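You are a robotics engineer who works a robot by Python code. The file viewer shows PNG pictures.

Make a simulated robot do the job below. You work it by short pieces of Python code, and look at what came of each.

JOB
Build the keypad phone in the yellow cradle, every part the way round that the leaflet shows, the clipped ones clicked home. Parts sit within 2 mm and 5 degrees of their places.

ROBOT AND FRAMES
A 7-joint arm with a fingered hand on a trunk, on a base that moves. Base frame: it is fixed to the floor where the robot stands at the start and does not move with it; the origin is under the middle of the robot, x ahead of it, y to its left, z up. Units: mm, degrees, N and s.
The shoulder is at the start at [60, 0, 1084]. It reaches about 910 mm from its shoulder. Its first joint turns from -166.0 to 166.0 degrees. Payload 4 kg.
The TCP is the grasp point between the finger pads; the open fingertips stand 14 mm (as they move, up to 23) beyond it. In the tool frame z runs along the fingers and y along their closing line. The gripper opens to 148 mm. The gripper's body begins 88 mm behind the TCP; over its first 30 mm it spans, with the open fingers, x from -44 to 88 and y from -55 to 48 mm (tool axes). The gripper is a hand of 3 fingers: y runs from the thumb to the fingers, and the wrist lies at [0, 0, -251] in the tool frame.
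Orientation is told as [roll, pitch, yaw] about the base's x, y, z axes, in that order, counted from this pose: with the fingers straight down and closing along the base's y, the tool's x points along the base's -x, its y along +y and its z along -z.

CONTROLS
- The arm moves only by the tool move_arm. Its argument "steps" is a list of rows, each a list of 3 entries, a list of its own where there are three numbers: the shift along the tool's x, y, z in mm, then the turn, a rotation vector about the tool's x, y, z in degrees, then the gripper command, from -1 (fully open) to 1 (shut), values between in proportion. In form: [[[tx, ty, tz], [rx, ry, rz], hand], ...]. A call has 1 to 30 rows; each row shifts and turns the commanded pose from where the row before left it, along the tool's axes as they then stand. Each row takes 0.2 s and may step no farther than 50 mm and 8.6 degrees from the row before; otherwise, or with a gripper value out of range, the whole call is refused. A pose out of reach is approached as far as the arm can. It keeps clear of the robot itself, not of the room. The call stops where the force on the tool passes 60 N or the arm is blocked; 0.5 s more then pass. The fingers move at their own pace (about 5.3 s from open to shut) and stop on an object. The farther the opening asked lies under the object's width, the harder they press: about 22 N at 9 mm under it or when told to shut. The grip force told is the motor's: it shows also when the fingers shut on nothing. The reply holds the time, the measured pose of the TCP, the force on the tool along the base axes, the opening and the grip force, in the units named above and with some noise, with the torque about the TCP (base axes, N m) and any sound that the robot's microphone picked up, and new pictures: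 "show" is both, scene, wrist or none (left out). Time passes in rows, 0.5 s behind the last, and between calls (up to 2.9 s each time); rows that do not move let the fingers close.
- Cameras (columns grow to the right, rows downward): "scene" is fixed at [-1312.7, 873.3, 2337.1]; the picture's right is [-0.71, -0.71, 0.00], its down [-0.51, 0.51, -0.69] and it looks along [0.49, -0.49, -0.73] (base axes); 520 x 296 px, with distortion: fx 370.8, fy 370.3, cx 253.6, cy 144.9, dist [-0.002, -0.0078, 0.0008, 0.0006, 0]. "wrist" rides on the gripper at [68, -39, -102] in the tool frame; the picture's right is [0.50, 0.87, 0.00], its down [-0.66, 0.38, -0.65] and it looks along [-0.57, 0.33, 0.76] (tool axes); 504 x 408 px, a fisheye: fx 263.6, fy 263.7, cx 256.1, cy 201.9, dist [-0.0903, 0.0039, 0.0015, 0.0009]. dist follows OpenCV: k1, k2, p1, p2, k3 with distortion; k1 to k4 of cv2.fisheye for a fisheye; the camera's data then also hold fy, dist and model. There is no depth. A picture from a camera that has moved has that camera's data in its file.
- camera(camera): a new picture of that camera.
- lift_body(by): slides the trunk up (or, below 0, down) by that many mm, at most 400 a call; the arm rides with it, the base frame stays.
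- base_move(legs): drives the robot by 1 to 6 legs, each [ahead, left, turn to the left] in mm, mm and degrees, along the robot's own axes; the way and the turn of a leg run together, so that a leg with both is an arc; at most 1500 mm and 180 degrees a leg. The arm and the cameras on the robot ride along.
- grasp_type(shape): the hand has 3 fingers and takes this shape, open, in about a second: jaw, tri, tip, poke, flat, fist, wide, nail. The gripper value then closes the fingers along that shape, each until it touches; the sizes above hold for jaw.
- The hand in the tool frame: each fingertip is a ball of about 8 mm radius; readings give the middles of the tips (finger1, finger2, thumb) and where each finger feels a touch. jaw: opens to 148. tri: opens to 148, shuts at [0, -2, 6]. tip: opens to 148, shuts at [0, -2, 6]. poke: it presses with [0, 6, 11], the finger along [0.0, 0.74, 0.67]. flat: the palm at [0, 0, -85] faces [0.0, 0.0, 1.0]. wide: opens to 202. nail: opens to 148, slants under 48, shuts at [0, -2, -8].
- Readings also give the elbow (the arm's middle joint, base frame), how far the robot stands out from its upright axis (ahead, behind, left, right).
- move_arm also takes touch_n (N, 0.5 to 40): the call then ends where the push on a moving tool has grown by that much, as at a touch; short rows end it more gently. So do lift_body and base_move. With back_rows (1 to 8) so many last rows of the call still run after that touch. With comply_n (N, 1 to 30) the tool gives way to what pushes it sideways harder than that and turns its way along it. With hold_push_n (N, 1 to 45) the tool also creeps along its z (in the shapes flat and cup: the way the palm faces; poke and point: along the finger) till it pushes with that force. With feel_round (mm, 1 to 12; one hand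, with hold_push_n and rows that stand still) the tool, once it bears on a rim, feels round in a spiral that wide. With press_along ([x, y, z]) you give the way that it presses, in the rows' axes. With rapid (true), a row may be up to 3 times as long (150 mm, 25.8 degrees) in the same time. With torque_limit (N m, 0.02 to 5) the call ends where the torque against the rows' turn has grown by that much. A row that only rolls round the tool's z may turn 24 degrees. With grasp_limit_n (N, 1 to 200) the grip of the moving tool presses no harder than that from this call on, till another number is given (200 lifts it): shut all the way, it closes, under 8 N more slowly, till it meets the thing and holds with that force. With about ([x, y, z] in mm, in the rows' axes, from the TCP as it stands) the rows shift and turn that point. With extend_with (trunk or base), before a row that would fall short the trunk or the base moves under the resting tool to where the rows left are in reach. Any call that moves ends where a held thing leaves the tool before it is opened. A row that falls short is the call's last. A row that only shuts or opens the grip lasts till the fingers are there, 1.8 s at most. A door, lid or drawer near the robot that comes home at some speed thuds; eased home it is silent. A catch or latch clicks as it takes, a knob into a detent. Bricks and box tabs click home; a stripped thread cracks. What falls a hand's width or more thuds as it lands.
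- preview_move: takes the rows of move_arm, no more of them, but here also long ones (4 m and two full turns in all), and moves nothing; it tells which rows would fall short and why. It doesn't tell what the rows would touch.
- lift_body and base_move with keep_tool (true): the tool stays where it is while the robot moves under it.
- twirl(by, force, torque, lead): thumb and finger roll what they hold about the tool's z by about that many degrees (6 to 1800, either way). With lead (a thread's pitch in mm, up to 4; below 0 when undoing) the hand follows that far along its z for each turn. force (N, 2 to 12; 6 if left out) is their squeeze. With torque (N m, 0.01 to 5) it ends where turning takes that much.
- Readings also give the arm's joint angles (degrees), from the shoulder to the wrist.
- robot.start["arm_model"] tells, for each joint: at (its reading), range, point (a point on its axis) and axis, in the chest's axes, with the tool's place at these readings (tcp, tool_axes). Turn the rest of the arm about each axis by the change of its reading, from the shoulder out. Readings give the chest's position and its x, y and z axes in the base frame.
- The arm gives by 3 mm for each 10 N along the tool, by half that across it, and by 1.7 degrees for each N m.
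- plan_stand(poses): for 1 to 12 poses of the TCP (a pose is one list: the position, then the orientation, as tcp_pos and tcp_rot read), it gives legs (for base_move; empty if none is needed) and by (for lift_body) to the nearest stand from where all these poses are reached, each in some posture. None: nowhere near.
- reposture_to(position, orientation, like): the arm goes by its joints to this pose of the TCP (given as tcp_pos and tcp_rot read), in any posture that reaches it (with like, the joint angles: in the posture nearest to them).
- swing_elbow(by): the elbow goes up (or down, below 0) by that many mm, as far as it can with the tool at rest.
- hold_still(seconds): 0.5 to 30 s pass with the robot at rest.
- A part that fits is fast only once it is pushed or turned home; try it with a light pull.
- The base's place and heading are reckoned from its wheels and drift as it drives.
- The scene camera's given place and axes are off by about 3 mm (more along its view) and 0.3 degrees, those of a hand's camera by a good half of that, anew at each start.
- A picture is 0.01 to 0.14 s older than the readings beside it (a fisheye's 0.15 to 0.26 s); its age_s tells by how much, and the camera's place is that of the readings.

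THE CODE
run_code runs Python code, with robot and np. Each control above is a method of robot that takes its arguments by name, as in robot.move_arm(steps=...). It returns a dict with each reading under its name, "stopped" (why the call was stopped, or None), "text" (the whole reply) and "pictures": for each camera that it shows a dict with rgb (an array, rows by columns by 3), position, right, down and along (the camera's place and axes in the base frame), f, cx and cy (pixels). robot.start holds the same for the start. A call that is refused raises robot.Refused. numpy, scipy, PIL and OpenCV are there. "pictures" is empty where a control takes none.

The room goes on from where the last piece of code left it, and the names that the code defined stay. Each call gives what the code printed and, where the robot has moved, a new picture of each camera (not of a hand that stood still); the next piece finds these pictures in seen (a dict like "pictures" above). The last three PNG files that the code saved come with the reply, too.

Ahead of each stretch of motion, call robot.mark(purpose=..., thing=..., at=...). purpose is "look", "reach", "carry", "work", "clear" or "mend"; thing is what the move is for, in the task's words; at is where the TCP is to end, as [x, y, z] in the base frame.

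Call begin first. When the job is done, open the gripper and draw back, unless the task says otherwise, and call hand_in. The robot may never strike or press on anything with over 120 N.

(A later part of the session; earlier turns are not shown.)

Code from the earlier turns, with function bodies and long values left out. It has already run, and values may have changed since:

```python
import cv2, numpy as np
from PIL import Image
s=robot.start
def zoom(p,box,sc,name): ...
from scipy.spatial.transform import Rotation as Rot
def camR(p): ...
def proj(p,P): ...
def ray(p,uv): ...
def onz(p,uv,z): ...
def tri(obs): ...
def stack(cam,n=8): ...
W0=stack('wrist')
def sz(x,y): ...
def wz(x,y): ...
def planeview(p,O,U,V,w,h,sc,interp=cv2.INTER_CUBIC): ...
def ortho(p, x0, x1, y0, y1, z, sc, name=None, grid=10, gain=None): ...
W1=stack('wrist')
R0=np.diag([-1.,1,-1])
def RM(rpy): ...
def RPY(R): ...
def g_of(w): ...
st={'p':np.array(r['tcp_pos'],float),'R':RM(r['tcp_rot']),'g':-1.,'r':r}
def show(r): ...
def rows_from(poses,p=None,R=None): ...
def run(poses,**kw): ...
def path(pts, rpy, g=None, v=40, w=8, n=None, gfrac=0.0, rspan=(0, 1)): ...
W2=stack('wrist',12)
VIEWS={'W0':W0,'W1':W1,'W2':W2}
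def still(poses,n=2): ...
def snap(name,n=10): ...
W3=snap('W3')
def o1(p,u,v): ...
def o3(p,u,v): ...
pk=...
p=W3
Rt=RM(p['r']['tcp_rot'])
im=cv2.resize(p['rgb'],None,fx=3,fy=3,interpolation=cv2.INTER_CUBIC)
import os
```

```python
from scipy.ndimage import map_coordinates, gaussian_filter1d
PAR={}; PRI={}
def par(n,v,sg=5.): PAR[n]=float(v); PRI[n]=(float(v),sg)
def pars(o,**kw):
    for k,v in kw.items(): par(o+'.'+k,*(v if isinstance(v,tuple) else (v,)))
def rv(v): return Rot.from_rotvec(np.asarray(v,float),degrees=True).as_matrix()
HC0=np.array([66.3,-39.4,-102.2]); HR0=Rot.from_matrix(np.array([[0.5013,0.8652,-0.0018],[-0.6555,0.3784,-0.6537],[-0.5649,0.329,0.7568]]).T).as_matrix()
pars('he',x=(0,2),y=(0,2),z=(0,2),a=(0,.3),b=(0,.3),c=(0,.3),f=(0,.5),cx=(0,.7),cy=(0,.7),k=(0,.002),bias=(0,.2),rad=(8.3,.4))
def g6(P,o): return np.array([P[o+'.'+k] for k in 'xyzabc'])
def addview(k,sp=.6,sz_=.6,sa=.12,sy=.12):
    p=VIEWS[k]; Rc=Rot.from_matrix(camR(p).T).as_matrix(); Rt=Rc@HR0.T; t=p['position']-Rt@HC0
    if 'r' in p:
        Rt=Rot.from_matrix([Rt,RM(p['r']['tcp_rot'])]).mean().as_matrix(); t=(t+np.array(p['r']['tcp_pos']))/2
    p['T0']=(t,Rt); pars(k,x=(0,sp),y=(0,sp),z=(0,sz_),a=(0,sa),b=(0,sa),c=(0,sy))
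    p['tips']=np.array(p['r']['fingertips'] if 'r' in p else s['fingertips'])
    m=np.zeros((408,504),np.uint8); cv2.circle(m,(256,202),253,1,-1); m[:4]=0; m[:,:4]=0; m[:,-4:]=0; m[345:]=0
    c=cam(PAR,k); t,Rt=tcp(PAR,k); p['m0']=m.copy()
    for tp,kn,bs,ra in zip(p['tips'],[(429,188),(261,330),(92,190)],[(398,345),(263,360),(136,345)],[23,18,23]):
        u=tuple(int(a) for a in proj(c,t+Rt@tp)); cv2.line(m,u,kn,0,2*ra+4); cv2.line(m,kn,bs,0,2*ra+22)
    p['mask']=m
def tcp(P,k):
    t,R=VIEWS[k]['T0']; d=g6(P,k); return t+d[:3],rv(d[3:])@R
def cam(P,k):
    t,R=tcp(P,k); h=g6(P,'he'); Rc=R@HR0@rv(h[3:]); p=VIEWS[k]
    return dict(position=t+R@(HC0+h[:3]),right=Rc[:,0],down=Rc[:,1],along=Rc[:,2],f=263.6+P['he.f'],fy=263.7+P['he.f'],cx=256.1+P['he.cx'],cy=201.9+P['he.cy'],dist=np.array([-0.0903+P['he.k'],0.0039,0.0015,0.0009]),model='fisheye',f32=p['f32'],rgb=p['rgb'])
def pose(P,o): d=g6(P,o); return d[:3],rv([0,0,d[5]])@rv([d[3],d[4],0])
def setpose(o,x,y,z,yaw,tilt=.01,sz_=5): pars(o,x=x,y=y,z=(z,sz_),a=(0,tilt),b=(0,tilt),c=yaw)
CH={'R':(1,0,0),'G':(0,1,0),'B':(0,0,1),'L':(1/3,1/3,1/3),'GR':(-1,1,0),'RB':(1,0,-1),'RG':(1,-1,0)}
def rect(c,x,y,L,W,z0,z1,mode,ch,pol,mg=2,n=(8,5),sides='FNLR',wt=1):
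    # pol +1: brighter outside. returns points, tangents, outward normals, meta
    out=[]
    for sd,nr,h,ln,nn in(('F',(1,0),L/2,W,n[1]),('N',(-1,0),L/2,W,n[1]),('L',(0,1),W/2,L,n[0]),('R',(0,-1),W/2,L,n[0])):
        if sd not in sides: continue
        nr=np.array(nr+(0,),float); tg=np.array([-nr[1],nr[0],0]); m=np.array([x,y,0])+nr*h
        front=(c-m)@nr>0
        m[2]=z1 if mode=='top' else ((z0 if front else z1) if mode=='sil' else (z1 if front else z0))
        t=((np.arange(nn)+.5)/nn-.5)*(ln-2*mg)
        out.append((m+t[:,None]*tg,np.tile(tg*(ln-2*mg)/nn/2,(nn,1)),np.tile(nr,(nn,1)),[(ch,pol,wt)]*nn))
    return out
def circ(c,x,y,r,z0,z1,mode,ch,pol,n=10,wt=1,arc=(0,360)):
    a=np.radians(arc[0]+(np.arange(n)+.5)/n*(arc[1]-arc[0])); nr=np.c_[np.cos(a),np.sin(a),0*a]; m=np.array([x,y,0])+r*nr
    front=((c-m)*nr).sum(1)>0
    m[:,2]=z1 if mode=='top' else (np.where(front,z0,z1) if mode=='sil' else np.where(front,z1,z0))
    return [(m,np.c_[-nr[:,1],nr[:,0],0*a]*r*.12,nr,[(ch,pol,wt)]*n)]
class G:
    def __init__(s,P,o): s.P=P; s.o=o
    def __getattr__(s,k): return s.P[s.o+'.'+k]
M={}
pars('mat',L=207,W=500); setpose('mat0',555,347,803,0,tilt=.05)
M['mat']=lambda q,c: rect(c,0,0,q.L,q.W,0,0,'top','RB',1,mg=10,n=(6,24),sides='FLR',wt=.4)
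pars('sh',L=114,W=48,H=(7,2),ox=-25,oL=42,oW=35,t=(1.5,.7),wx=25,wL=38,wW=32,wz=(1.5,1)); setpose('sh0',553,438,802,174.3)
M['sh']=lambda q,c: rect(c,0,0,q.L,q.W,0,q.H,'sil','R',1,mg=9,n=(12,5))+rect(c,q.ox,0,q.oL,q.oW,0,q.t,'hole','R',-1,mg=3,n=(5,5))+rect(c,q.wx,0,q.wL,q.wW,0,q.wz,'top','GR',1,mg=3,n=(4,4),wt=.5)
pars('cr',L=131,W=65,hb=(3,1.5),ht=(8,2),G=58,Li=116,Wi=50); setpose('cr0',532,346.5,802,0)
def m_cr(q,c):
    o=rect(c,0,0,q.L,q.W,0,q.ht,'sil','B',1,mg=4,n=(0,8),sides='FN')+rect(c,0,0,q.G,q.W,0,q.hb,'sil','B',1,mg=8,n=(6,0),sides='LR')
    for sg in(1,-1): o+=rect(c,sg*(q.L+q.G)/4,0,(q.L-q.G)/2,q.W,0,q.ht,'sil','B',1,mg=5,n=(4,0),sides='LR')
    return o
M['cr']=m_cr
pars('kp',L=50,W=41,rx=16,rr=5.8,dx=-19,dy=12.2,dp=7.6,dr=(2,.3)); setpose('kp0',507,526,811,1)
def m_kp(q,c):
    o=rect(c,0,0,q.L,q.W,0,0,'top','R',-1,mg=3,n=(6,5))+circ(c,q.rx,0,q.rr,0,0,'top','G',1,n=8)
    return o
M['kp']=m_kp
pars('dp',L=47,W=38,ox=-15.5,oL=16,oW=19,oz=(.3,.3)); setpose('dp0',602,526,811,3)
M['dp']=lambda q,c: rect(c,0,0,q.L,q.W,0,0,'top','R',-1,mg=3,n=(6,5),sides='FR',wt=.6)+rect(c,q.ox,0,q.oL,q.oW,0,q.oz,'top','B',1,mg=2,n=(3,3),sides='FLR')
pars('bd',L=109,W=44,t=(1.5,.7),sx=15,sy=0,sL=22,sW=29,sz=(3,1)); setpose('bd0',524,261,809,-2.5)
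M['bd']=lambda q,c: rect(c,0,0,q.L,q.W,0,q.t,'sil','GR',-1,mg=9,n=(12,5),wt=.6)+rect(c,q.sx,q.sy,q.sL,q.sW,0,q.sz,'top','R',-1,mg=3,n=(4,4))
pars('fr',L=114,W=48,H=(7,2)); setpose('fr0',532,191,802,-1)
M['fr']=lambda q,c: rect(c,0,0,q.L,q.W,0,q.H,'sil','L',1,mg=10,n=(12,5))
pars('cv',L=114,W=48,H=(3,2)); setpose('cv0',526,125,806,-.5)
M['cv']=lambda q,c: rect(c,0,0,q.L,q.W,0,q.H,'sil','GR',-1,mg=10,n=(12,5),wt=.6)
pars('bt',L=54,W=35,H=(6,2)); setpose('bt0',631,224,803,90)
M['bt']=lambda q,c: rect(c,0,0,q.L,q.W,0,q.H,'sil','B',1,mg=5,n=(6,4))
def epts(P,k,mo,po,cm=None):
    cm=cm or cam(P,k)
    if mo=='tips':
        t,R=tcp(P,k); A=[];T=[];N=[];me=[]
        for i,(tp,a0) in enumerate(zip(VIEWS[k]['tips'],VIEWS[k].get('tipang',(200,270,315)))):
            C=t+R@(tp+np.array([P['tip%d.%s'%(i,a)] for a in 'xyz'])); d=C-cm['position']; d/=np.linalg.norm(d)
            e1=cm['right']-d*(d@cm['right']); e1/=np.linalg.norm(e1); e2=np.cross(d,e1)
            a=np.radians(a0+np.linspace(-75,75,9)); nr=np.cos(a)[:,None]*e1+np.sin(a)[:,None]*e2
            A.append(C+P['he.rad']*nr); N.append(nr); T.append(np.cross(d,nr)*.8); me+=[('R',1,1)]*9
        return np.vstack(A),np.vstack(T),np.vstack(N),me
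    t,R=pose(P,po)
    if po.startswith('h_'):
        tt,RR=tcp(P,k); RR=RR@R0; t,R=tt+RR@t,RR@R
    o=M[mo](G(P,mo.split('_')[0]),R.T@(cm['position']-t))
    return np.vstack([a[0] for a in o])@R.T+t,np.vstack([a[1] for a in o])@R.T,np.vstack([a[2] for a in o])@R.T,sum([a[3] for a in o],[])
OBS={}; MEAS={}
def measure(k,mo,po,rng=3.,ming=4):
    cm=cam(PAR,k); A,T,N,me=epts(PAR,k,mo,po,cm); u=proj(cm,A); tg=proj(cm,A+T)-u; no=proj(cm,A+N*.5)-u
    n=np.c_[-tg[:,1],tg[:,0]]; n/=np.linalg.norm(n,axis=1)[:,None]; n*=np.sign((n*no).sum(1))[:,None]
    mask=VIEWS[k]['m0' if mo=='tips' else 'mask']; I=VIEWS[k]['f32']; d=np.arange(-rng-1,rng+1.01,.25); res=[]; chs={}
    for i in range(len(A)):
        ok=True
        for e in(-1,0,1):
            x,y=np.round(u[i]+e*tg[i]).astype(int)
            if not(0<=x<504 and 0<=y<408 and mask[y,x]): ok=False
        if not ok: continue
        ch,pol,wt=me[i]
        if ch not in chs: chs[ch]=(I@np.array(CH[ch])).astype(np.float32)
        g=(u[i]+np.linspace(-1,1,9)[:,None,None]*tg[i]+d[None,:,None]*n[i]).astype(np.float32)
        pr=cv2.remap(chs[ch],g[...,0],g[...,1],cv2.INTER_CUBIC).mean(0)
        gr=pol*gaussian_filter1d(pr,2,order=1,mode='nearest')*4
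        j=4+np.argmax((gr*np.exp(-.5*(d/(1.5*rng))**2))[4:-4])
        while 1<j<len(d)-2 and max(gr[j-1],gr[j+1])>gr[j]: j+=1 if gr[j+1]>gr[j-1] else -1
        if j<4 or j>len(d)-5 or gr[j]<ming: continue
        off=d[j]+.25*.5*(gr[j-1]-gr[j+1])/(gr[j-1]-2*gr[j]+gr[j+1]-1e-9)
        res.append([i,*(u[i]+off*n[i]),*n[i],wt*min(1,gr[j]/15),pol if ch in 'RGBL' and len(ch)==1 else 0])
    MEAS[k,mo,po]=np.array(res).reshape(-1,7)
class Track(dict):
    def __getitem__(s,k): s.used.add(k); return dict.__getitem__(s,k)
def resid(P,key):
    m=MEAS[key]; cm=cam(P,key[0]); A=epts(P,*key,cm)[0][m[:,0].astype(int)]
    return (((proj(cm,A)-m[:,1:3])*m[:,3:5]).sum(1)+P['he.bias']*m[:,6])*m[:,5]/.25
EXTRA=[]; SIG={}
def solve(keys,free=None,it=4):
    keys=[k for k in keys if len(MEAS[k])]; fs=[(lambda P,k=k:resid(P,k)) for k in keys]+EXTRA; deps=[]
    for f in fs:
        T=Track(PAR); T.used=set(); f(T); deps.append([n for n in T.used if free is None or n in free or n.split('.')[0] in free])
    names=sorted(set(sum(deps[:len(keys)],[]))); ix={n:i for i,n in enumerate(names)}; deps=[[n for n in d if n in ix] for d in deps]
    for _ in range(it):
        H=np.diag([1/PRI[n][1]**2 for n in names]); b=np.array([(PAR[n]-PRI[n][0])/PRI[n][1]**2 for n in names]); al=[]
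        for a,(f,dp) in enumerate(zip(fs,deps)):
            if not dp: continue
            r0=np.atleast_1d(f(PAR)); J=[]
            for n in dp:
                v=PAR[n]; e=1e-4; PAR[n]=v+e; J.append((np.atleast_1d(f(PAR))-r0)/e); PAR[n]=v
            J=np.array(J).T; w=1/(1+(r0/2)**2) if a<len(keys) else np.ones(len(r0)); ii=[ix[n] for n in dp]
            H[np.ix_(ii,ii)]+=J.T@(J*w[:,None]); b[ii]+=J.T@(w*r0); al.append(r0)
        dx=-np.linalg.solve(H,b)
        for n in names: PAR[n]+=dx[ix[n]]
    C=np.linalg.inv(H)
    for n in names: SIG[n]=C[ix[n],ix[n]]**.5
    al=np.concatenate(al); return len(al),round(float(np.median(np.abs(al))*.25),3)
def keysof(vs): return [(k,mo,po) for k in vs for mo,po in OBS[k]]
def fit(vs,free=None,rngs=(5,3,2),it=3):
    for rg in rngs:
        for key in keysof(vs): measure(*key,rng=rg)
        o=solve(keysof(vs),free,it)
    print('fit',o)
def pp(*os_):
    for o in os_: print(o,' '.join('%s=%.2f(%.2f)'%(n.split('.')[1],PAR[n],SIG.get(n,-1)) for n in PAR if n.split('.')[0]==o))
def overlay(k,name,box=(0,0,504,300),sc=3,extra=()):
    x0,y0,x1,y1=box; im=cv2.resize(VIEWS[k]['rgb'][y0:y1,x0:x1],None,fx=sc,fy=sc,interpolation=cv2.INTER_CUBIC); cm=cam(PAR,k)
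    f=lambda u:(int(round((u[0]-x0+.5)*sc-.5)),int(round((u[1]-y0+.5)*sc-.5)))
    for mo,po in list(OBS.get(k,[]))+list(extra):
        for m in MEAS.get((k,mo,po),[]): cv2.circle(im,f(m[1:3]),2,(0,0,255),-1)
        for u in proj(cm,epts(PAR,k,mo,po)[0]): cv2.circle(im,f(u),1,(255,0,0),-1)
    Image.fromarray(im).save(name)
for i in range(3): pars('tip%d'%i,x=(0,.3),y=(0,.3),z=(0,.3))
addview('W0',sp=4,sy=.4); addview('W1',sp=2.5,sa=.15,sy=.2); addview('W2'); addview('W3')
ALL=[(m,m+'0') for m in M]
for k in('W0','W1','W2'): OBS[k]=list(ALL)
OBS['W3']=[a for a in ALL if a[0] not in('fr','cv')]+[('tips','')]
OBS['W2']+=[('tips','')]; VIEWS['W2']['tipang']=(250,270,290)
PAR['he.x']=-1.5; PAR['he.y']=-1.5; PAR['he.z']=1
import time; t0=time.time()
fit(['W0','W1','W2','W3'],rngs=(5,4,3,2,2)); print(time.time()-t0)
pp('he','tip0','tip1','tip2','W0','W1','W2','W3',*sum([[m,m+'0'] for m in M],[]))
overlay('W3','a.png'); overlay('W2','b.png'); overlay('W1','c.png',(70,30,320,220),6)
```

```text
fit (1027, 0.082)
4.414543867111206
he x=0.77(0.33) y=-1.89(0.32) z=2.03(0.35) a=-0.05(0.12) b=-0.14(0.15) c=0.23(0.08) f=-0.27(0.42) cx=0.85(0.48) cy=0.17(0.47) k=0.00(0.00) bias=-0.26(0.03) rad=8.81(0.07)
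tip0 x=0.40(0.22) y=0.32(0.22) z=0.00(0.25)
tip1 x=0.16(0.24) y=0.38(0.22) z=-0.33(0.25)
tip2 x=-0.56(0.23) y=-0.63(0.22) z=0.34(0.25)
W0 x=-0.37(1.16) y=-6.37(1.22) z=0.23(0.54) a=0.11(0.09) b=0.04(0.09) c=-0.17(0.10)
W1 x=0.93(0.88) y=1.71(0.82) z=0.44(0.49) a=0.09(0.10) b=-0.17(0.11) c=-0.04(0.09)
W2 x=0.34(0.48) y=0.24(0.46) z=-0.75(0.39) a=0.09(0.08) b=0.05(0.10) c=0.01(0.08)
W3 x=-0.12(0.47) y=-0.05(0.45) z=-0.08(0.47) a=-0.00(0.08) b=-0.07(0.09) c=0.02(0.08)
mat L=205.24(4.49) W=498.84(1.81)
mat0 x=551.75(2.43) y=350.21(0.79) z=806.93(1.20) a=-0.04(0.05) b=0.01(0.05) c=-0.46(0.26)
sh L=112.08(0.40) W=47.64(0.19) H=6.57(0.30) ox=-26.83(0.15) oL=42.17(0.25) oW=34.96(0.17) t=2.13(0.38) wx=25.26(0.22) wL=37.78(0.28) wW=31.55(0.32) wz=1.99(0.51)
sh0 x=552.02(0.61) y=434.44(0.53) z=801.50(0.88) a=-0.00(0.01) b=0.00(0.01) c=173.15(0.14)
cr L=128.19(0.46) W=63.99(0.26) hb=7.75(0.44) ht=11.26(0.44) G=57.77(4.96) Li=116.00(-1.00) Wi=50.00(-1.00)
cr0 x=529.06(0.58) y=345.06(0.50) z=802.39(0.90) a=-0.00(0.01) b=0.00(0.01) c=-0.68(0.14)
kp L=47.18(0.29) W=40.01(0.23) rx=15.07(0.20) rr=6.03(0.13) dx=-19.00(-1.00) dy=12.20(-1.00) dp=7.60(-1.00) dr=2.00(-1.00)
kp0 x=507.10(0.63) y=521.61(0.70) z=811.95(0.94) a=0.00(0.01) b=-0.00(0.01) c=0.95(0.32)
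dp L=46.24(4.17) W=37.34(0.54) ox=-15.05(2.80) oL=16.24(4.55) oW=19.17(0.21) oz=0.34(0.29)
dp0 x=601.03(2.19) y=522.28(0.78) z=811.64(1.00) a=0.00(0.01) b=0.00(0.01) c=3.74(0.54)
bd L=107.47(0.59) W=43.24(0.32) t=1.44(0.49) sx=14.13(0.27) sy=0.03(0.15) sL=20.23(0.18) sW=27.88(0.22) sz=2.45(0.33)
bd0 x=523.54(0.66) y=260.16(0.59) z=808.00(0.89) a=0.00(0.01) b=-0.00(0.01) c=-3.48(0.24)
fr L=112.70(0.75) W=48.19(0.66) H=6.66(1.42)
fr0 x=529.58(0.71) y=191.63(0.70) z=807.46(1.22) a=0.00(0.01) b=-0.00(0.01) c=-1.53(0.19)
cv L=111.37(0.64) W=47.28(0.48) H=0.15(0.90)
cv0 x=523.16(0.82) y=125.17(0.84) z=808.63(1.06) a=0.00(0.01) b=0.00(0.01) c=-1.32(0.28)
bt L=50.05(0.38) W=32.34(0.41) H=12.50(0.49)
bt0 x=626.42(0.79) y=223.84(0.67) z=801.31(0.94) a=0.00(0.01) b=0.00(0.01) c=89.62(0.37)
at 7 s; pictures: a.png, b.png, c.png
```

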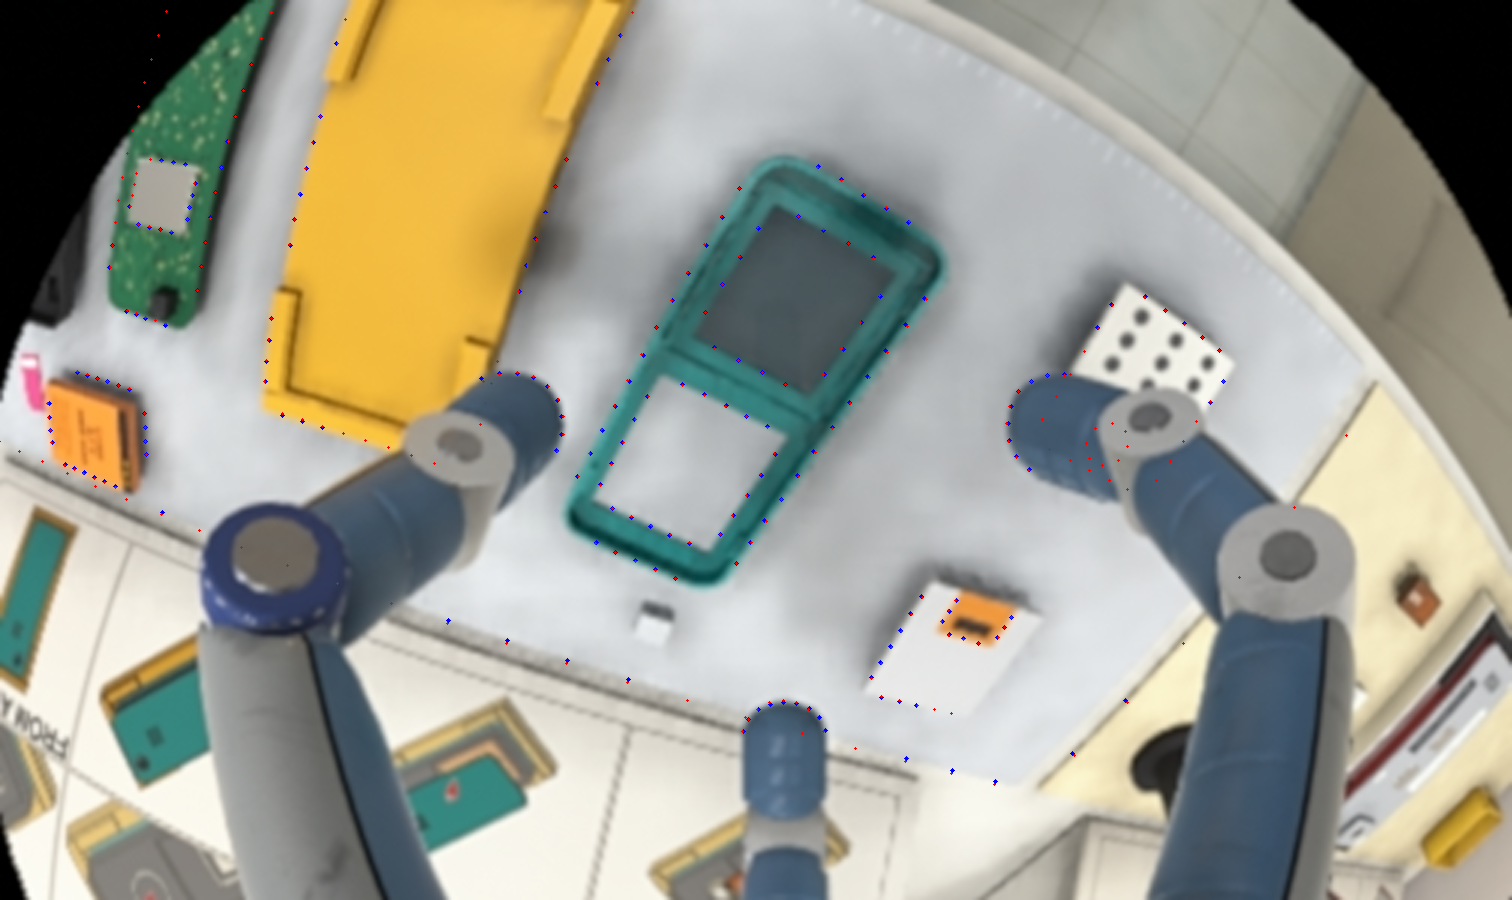

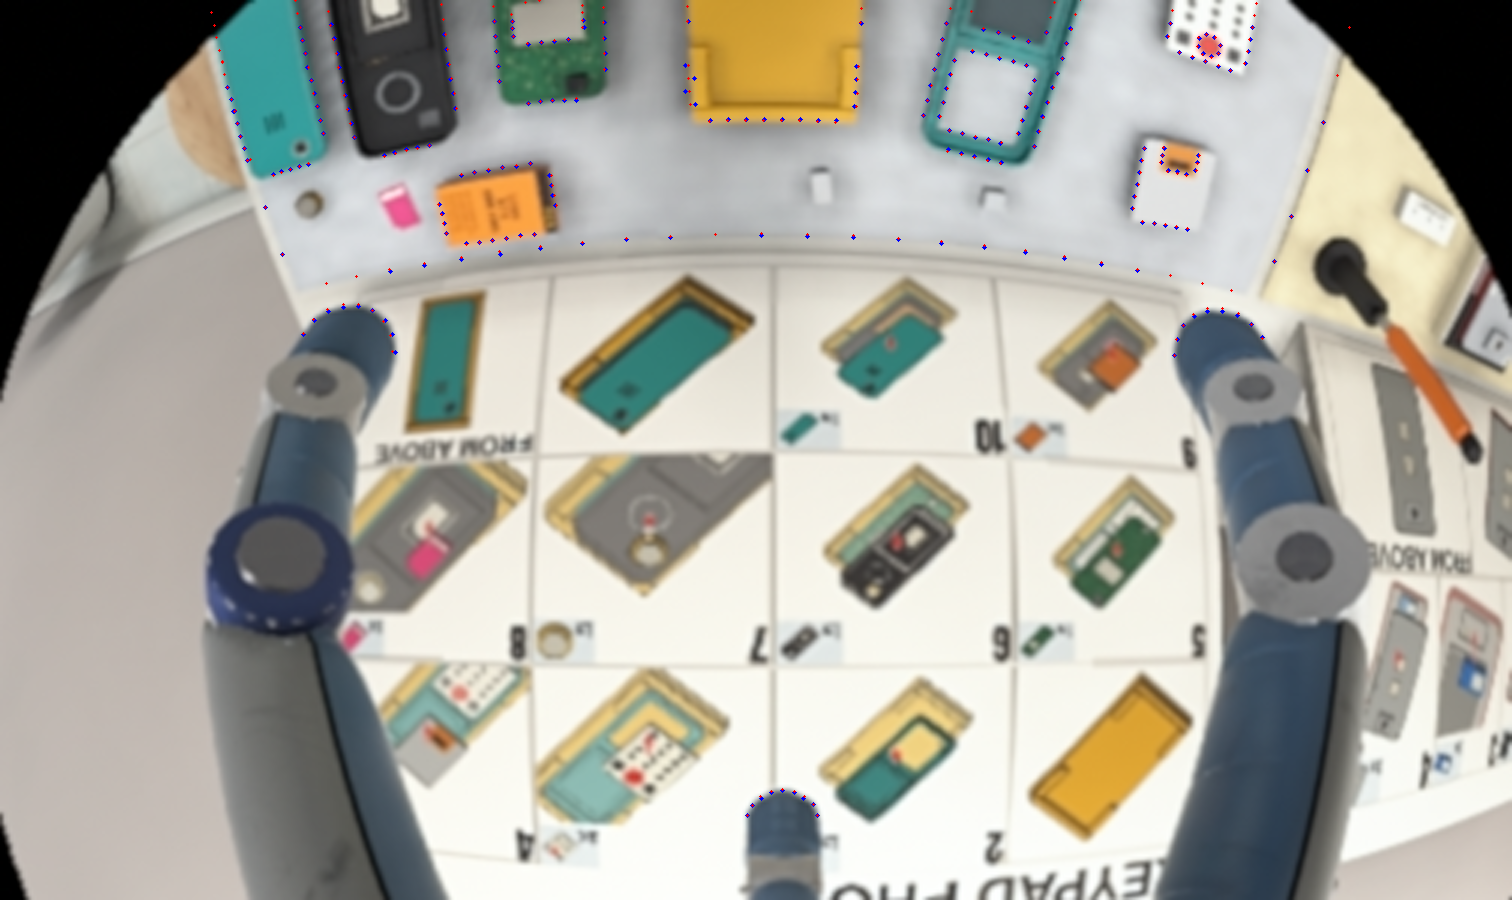

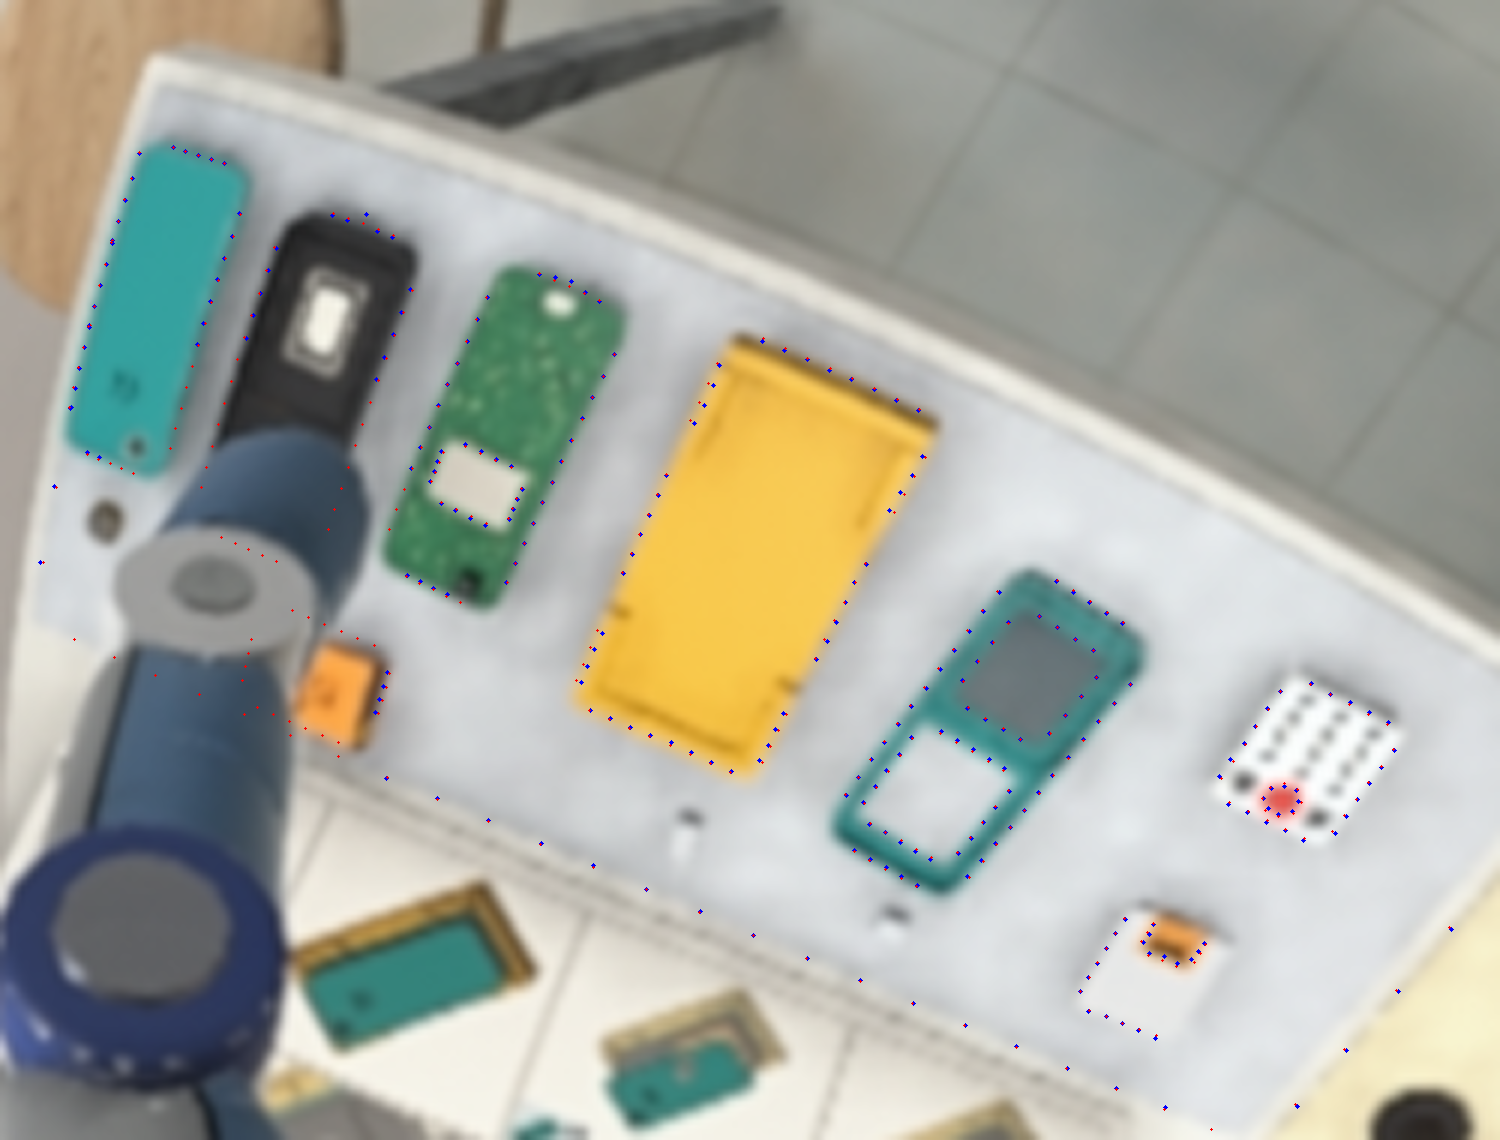

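```python
for k in OBS: OBS[k]=[a for a in OBS[k] if a[0]!='mat']
SCENE=[a for a in ALL if a[0]!='mat']
def yawof(R):
    y=RPY(R)[2]; return y-360 if y>90 else y
def locate(k,objs,tips=True,glob=True,tipang=None):
    addview(k); OBS[k]=list(objs)+([('tips','')] if tips else [])
    if tipang: VIEWS[k]['tipang']=tipang
    fit([k],free={k}|{po for mo,po in objs if po.startswith('h_')},rngs=(6,4,2))
    if glob: fit(list(OBS),rngs=(2,),it=3)
    t,R=tcp(PAR,k); st['t'],st['Rt']=t,R
    print(k,'tcp',t,RPY(R),'cmd',VIEWS[k]['cmd'][0],RPY(VIEWS[k]['cmd'][1]),'vis-read',g6(PAR,k))
robot.mark(purpose="reach",thing="front shell",at=[553.3,444.9,817])
r=run(still(path([[553.3,445.6,827]],[0,0,-6.3],v=14),3))
snap('W4'); locate('W4',[a for a in SCENE if a[0] in('sh','cr','kp','dp')])
pp('he','sh','sh0','cr','cr0','kp0','dp0')
overlay('W4','a.png')
```

```text
time_s: 8.9 | tcp_pos: [552.4, 443.9, 825.4] | tcp_rot: [-0.1, 0.0, -6.3] | wrist_force: [0.3, 0.1, 0.7] | mean force: [0.25, 0.24, 0.12] | wrist_torque: [0.01, -0.02, 0.03] | width: 83.4 | grip_force: 0.0 | fingertips: [[42.5, 25.4, 6.2], [-43.7, 24.7, 5.9], [0.1, -49.3, 5.9]] | joint angles: [-11.6, 45.6, 4.5, 92.8, -5.0, 41.9, -65.5] | joints allow a turn about the tool's z of: [280.0, -140.0]
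fit (140, 0.152)
fit (1079, 0.086)
W4 tcp [552.04 444.19 825.51] [-0.08  0.03 -6.35] cmd [553.3 445.6 827. ] [ 0.   0.  -6.3] vis-read [ 0.11 -0.42 -0.13  0.06  0.1   0.01]
he x=0.58(0.31) y=-1.97(0.31) z=1.64(0.34) a=0.04(0.12) b=-0.07(0.15) c=0.19(0.08) f=-0.24(0.41) cx=0.92(0.47) cy=0.37(0.45) k=0.00(0.00) bias=-0.25(0.03) rad=8.82(0.06)
sh L=112.10(0.36) W=47.54(0.17) H=6.23(0.21) ox=-26.61(0.13) oL=42.05(0.24) oW=34.93(0.14) t=2.04(0.33) wx=25.45(0.17) wL=37.65(0.21) wW=31.59(0.24) wz=2.19(0.39)
sh0 x=551.60(0.51) y=434.36(0.44) z=801.85(0.72) a=-0.00(0.01) b=0.00(0.01) c=173.19(0.12)
cr L=127.78(0.42) W=63.90(0.24) hb=7.67(0.40) ht=11.39(0.41) G=56.19(4.86) Li=116.00(-1.00) Wi=50.00(-1.00)
cr0 x=528.55(0.49) y=345.05(0.42) z=803.01(0.76) a=-0.00(0.01) b=0.00(0.01) c=-0.60(0.13)
kp0 x=506.49(0.51) y=521.30(0.60) z=812.45(0.77) a=-0.00(0.01) b=-0.00(0.01) c=0.70(0.27)
dp0 x=600.38(2.16) y=522.10(0.65) z=811.77(0.78) a=0.00(0.01) b=0.00(0.01) c=3.62(0.44)
at 9 s; pictures: scene, wrist, a.png
```

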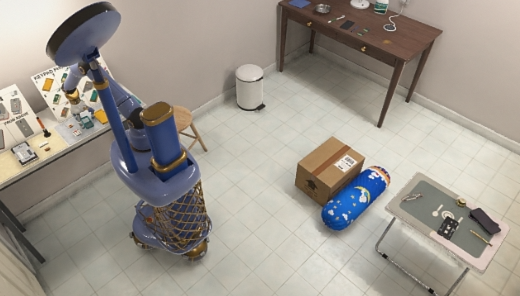

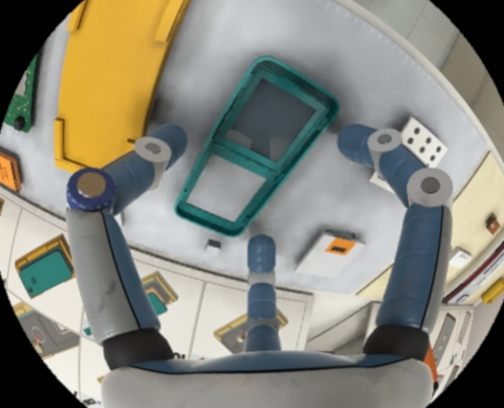

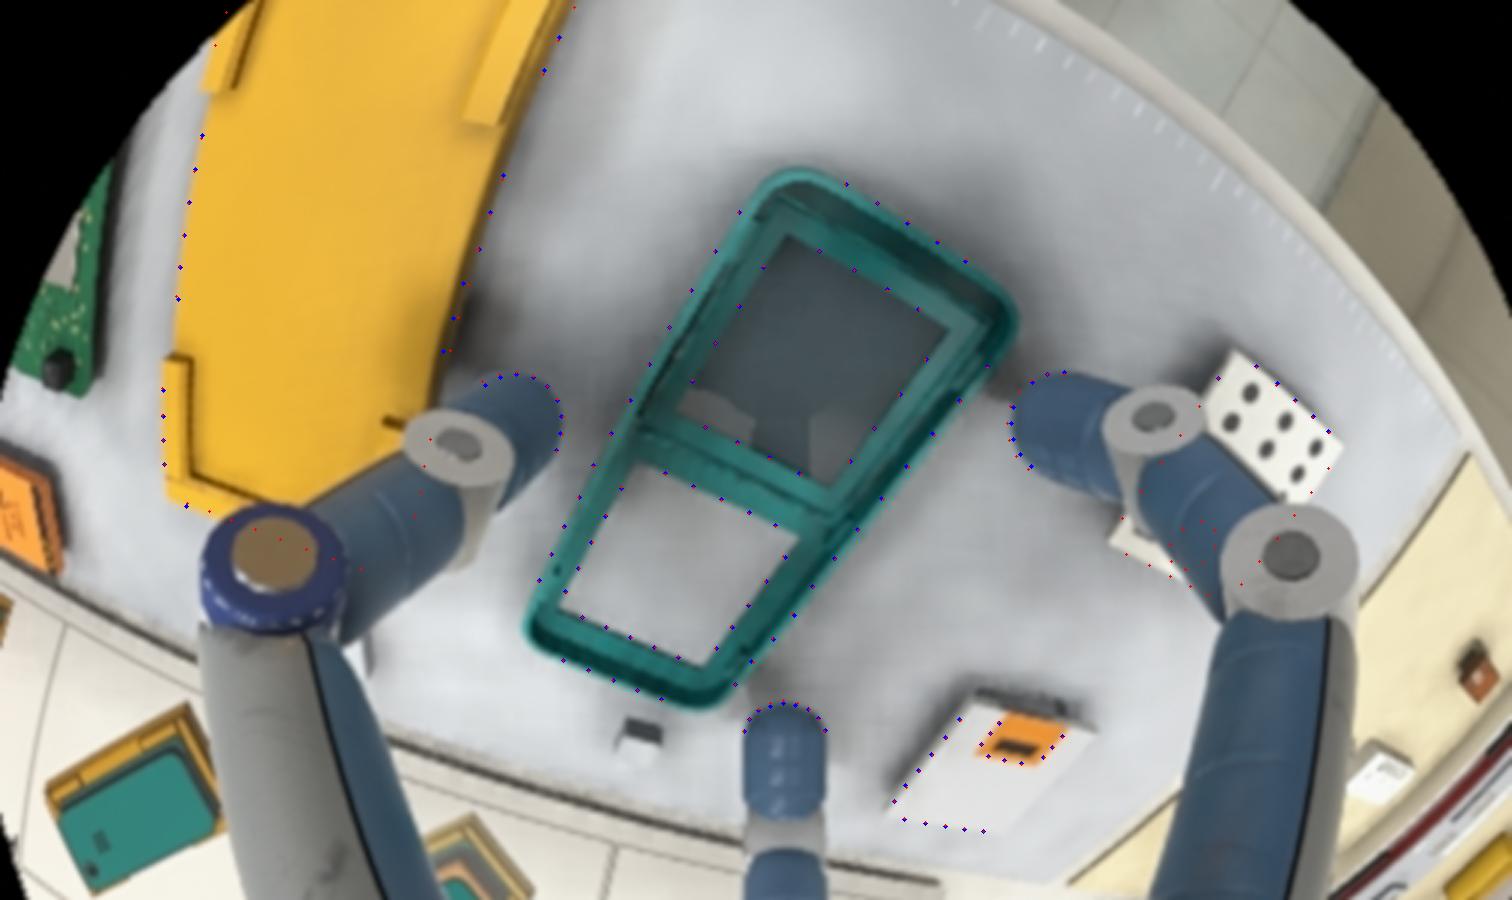

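```python
def local(k,po,z,x0,x1,y0,y1,sc,name=None,grid=5,gain=1.,lo=0,hi=255,horiz=False):
    cm=cam(PAR,k); t,R=pose(PAR,po)
    if po.startswith('h_'):
        tt,RR=tcp(PAR,k); RR=RR@R0; t,R=tt+RR@t,RR@R
    q=dict(cm); q['position']=R.T@(cm['position']-t)
    for a in('right','down','along'): q[a]=R.T@cm[a]
    q['f32']=np.clip((cm['f32']-lo)/(hi-lo)*255,0,255).astype(np.float32)
    im=ortho(q,x0,x1,y0,y1,z,sc,None,grid,gain)
    if name: Image.fromarray(im).save(name)
    return im
Image.fromarray(np.hstack([local(k,'sh0',2,-60,60,-30,30,10,hi=170,grid=10) for k in('W3','W4')])).save('a.png')
Image.fromarray(np.hstack([local(k,'cr0',11.4,-68,68,-36,36,8,grid=10) for k in('W3','W4')])).save('b.png')
```

```text
at 9 s; pictures: a.png, b.png
```

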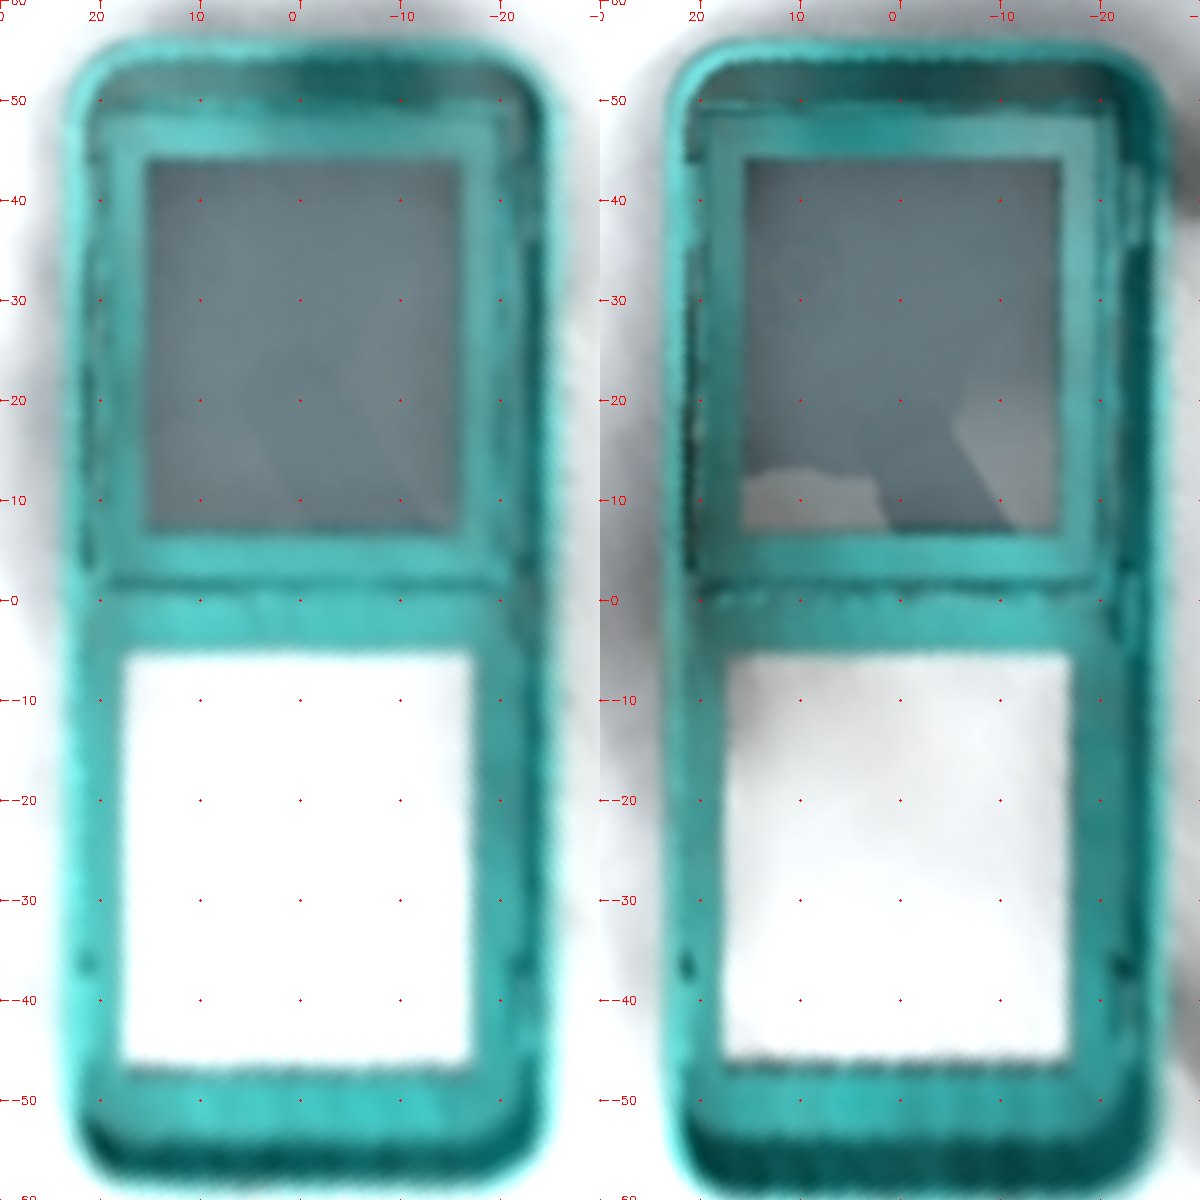

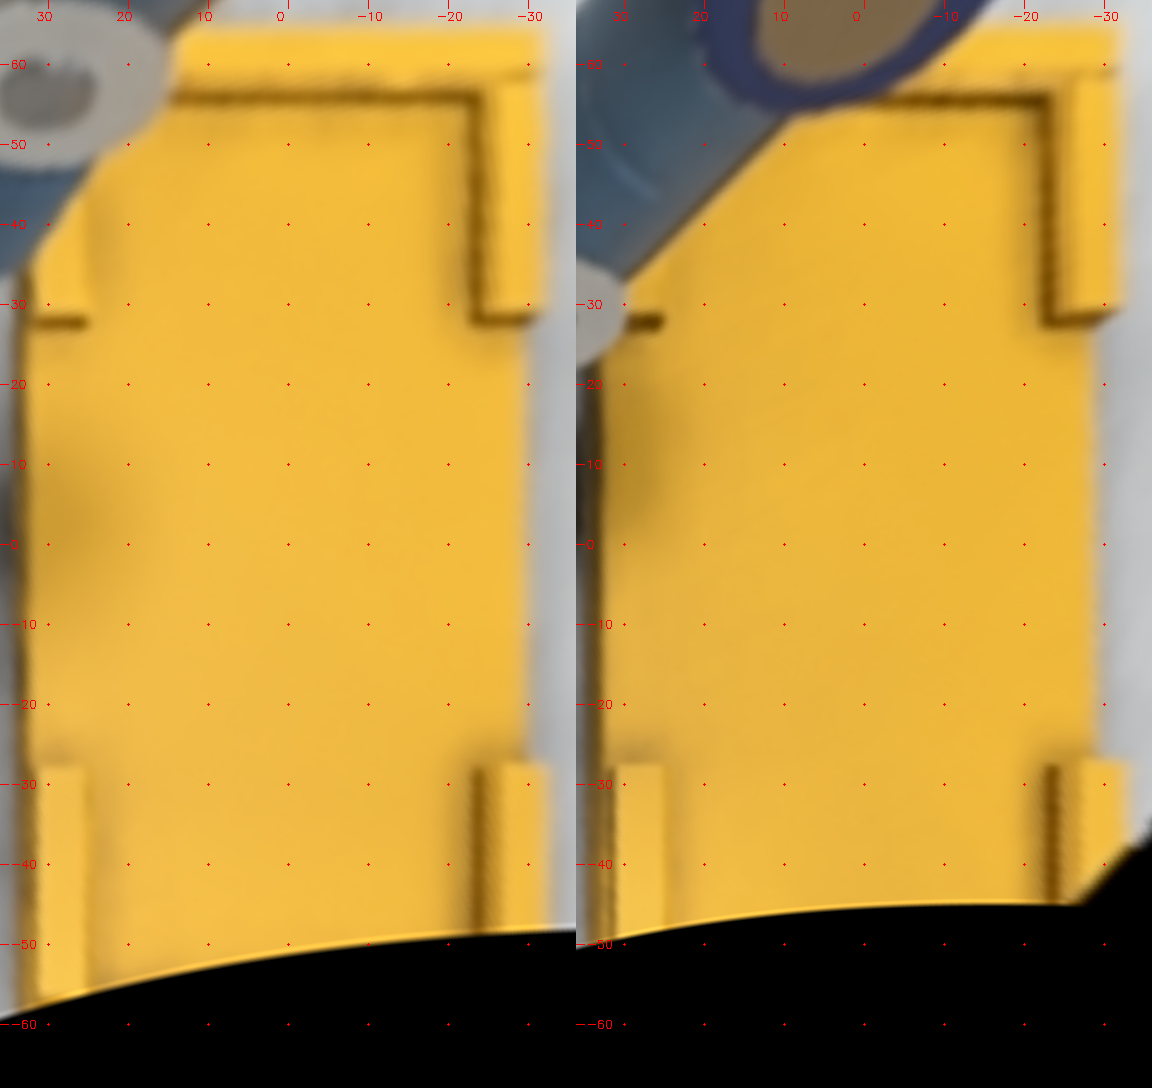

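```python
def rel(d,n=1,g=None,dyaw=0,p=None,R=None):
    p=st['p'] if p is None else p; R=st['R'] if R is None else R
    return [(p+np.array(d,float)*(i+1)/n,rv([0,0,dyaw*(i+1)/n])@R,st['g'] if g is None else g) for i in range(n)]
def more(ps,d,n=1,g=None,dyaw=0): return ps+rel(d,n,ps[-1][2] if g is None else g,dyaw,ps[-1][0],ps[-1][1])
ps=rel([0.7,0.6,-6],2,g=g_of(78)); ps=more(ps,[0,0,-6],8)
r=run(ps,touch_n=2)
```

```text
time_s: 10.8 | tcp_pos: [553.3, 443.0, 818.4] | tcp_rot: [-0.1, -0.1, -6.3] | wrist_force: [-0.4, -0.9, 0.7] | wrist_torque: [0.01, -0.06, -0.03] | width: 77.9 | grip_force: 0.0 | fingertips: [[40.5, 23.2, 6.0], [-40.7, 23.8, 5.7], [0.2, -47.7, 5.9]] | touch: [-, [-40.1, 26.0, 15.3], -] | joint angles: [-11.7, 46.6, 4.4, 92.4, -5.1, 41.1, -65.4] | joints allow a turn about the tool's z of: [280.0, -140.0] | stopped in row 7: the force on the tool changed by as much as was asked; the commanded pose now lies on the row's line, as far along as the tool got
at 11 s; pictures: scene, wrist
```

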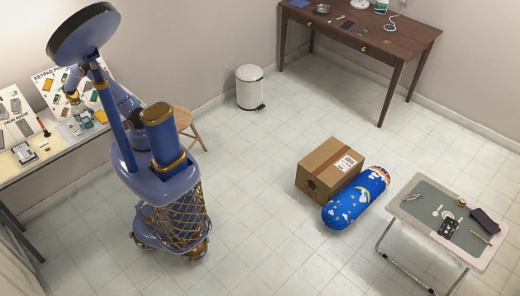

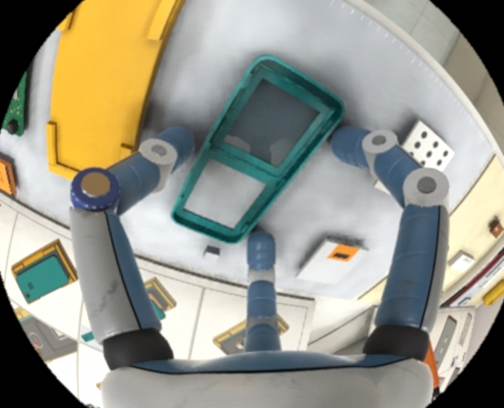

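```python
snap('W5'); locate('W5',[a for a in SCENE if a[0] in('sh','cr','kp','dp')],glob=False); OBS.pop('W5')
ps=rel([0,0.8,0.6],1,g=g_of(56)); ps=still(ps,2)
r=run(ps,grasp_limit_n=8)
```

```text
fit (122, 0.09)
W5 tcp [553.51 444.73 817.93] [ 0.06 -0.09 -6.36] cmd [553.3 443.  818.4] [-0.1 -0.1 -6.3] vis-read [ 0.4   0.38 -1.14  0.19  0.01  0.02]
time_s: 11.8 | tcp_pos: [553.9, 445.9, 817.8] | tcp_rot: [-0.1, 0.0, -6.3] | wrist_force: [-0.8, -0.6, 0.9] | mean force: [0.24, -0.03, 0.01] | wrist_torque: [0.03, -0.02, 0.01] | width: 63.3 | grip_force: 5.6 | fingertips: [[31.6, 19.3, 4.7], [-31.9, 19.8, 6.0], [-0.4, -40.1, 6.2]] | touch: [[32.8, 13.5, 8.8], [-31.9, 12.9, 8.7], [0.2, -35.1, 9.5]] | joint angles: [-11.8, 46.5, 4.4, 92.4, -5.1, 41.3, -65.3] | joints allow a turn about the tool's z of: [280.0, -140.0]
at 12 s; pictures: scene, wrist
```

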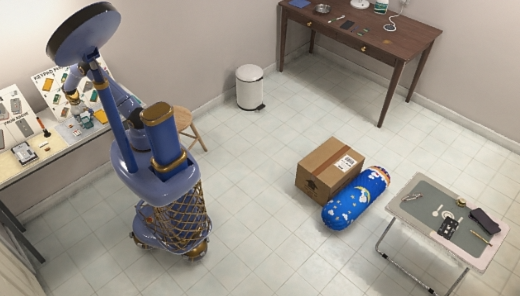

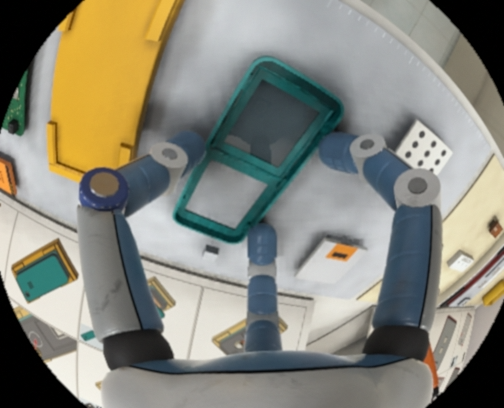

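```python
def sync(): st['p'],st['R']=st['t'].copy(),st['Rt'].copy()
def addmask(k):
    # finger mask from the finger's colour and rough line
    p=VIEWS[k]; m=p['m0'].copy(); c=cam(PAR,k); t,Rt=tcp(PAR,k)
    for tp,bs,ra,kr in zip(p['tips'],[(398,345),(263,360),(136,345)],[21,17,21],[(429,188),(261,330),(92,190)]):
        rr=np.hypot(tp[0],tp[1]); sh=np.interp(rr,[8,25,38,50],[55,28,11,0]); kn=(int(kr[0]+np.sign(261-kr[0])*sh),kr[1])
        u=tuple(int(a) for a in proj(c,t+Rt@tp)); cv2.line(m,u,kn,0,2*ra+2); cv2.line(m,kn,bs,0,2*ra+22)
    p['mask']=m
def locate(k,objs,tips=False,glob=True,tipang=None,free=(),rngs=(6,4,2)):
    addview(k,sp=.7,sz_=.7); addmask(k); OBS[k]=list(objs)+([('tips','')] if tips else [])
    if tipang: VIEWS[k]['tipang']=tipang
    fit([k],free={k}|set(free)|{po for mo,po in objs if po.startswith('h_')},rngs=rngs)
    if glob: fit(list(OBS),rngs=(2,),it=3)
    t,R=tcp(PAR,k); st['t'],st['Rt']=t,R
    print(k,'tcp',t,RPY(R),'cmd',VIEWS[k]['cmd'][0],RPY(VIEWS[k]['cmd'][1]),'vis-read',g6(PAR,k)); sync()
def sc(*n): return [a for a in SCENE if a[0] in n]
def world(k,po):
    t,R=pose(PAR,po); tt,RR=tcp(PAR,k); RR=RR@R0; return tt+RR@t,RR@R
def inframe(tR,ref):
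    t0,Rr=pose(PAR,ref); return Rr.T@(tR[0]-t0),Rot.from_matrix(Rr.T@tR[1]).as_euler('xyz',degrees=True)
st['p']=np.array([553.6,445.6,818.3]); st['R']=RM([0,-0.05,-6.35])
robot.mark(purpose="carry",thing="front shell",at=[528.5,334,829])
r=run(still(path([[553.6,445.6,862],[528.5,334,862],[528.5,334,837]],[0,0,-180.2],w=8.4,rspan=(0.08,1)),2))
snap('W6'); setpose('h_sh',0,-11,-15.3,179.6,tilt=3); SCENE=[a for a in SCENE if a[0]!='sh']
locate('W6',sc('cr','bd','fr','cv')+[('sh','h_sh')])
pp('he','h_sh','sh','cr','cr0','bd','bd0','fr','fr0','cv','cv0'); print(inframe(world('W6','h_sh'),'cr0'))
overlay('W6','a.png')
```

```text
time_s: 13.0 | tcp_pos: [552.8, 441.0, 832.0] | tcp_rot: [0.0, -0.1, -12.3] | wrist_force: [0.0, -0.3, -0.6] | wrist_torque: [0.01, 0.03, -0.02] | width: 55.2 | grip_force: 0.1 | fingertips: [[30.8, 17.6, 6.7], [-31.1, 17.5, 6.3], [-0.8, -36.0, 6.0]] | joint angles: [-12.1, 44.6, 3.3, 93.1, -3.6, 42.4, -60.9] | joints allow a turn about the tool's z of: [280.0, -150.0] | stopped in row 4: the held thing left the tool; the commanded pose is now the measured one
fit (68, 0.201)
fit (1151, 0.088)
W6 tcp [554.59 441.16 831.64] [ -0.14   0.01 -11.72] cmd [552.8 441.  832. ] [ -0.   -0.1 -12.3] vis-read [ 2.65 -0.14 -0.68 -0.01  0.14  0.61]
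he x=0.36(0.31) y=-1.93(0.31) z=1.41(0.34) a=0.18(0.12) b=-0.04(0.15) c=0.15(0.08) f=-0.30(0.41) cx=0.92(0.47) cy=0.27(0.45) k=0.00(0.00) bias=-0.26(0.03) rad=8.84(0.06)
h_sh x=0.74(0.31) y=-9.38(0.24) z=-24.62(0.57) a=4.30(0.76) b=3.88(0.39) c=181.52(0.15)
sh L=111.75(0.34) W=47.42(0.16) H=6.31(0.20) ox=-26.59(0.13) oL=41.94(0.23) oW=34.77(0.14) t=2.06(0.33) wx=25.28(0.15) wL=37.69(0.20) wW=31.55(0.21) wz=1.89(0.33)
cr L=127.48(0.40) W=63.86(0.24) hb=7.55(0.39) ht=11.36(0.41) G=56.65(4.80) Li=116.00(-1.00) Wi=50.00(-1.00)
cr0 x=527.46(0.46) y=345.12(0.39) z=803.70(0.71) a=-0.00(0.01) b=-0.00(0.01) c=-0.82(0.13)
bd L=106.86(0.57) W=43.15(0.31) t=1.22(0.46) sx=14.09(0.26) sy=0.03(0.15) sL=20.12(0.17) sW=27.79(0.20) sz=2.35(0.28)
bd0 x=521.92(0.56) y=260.54(0.50) z=809.45(0.71) a=0.00(0.01) b=-0.00(0.01) c=-3.53(0.23)
fr L=112.07(0.71) W=47.96(0.65) H=6.68(1.39)
fr0 x=527.92(0.62) y=192.29(0.60) z=808.93(1.10) a=0.00(0.01) b=-0.00(0.01) c=-1.56(0.19)
cv L=110.75(0.61) W=47.06(0.47) H=0.18(0.89)
cv0 x=521.50(0.73) y=126.11(0.73) z=810.20(0.94) a=0.00(0.01) b=0.00(0.01) c=-1.34(0.28)
(array([24.7 , 87.01,  3.35]), array([  4.44,   3.86, 170.77]))
at 13 s; pictures: scene, wrist, a.png
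```

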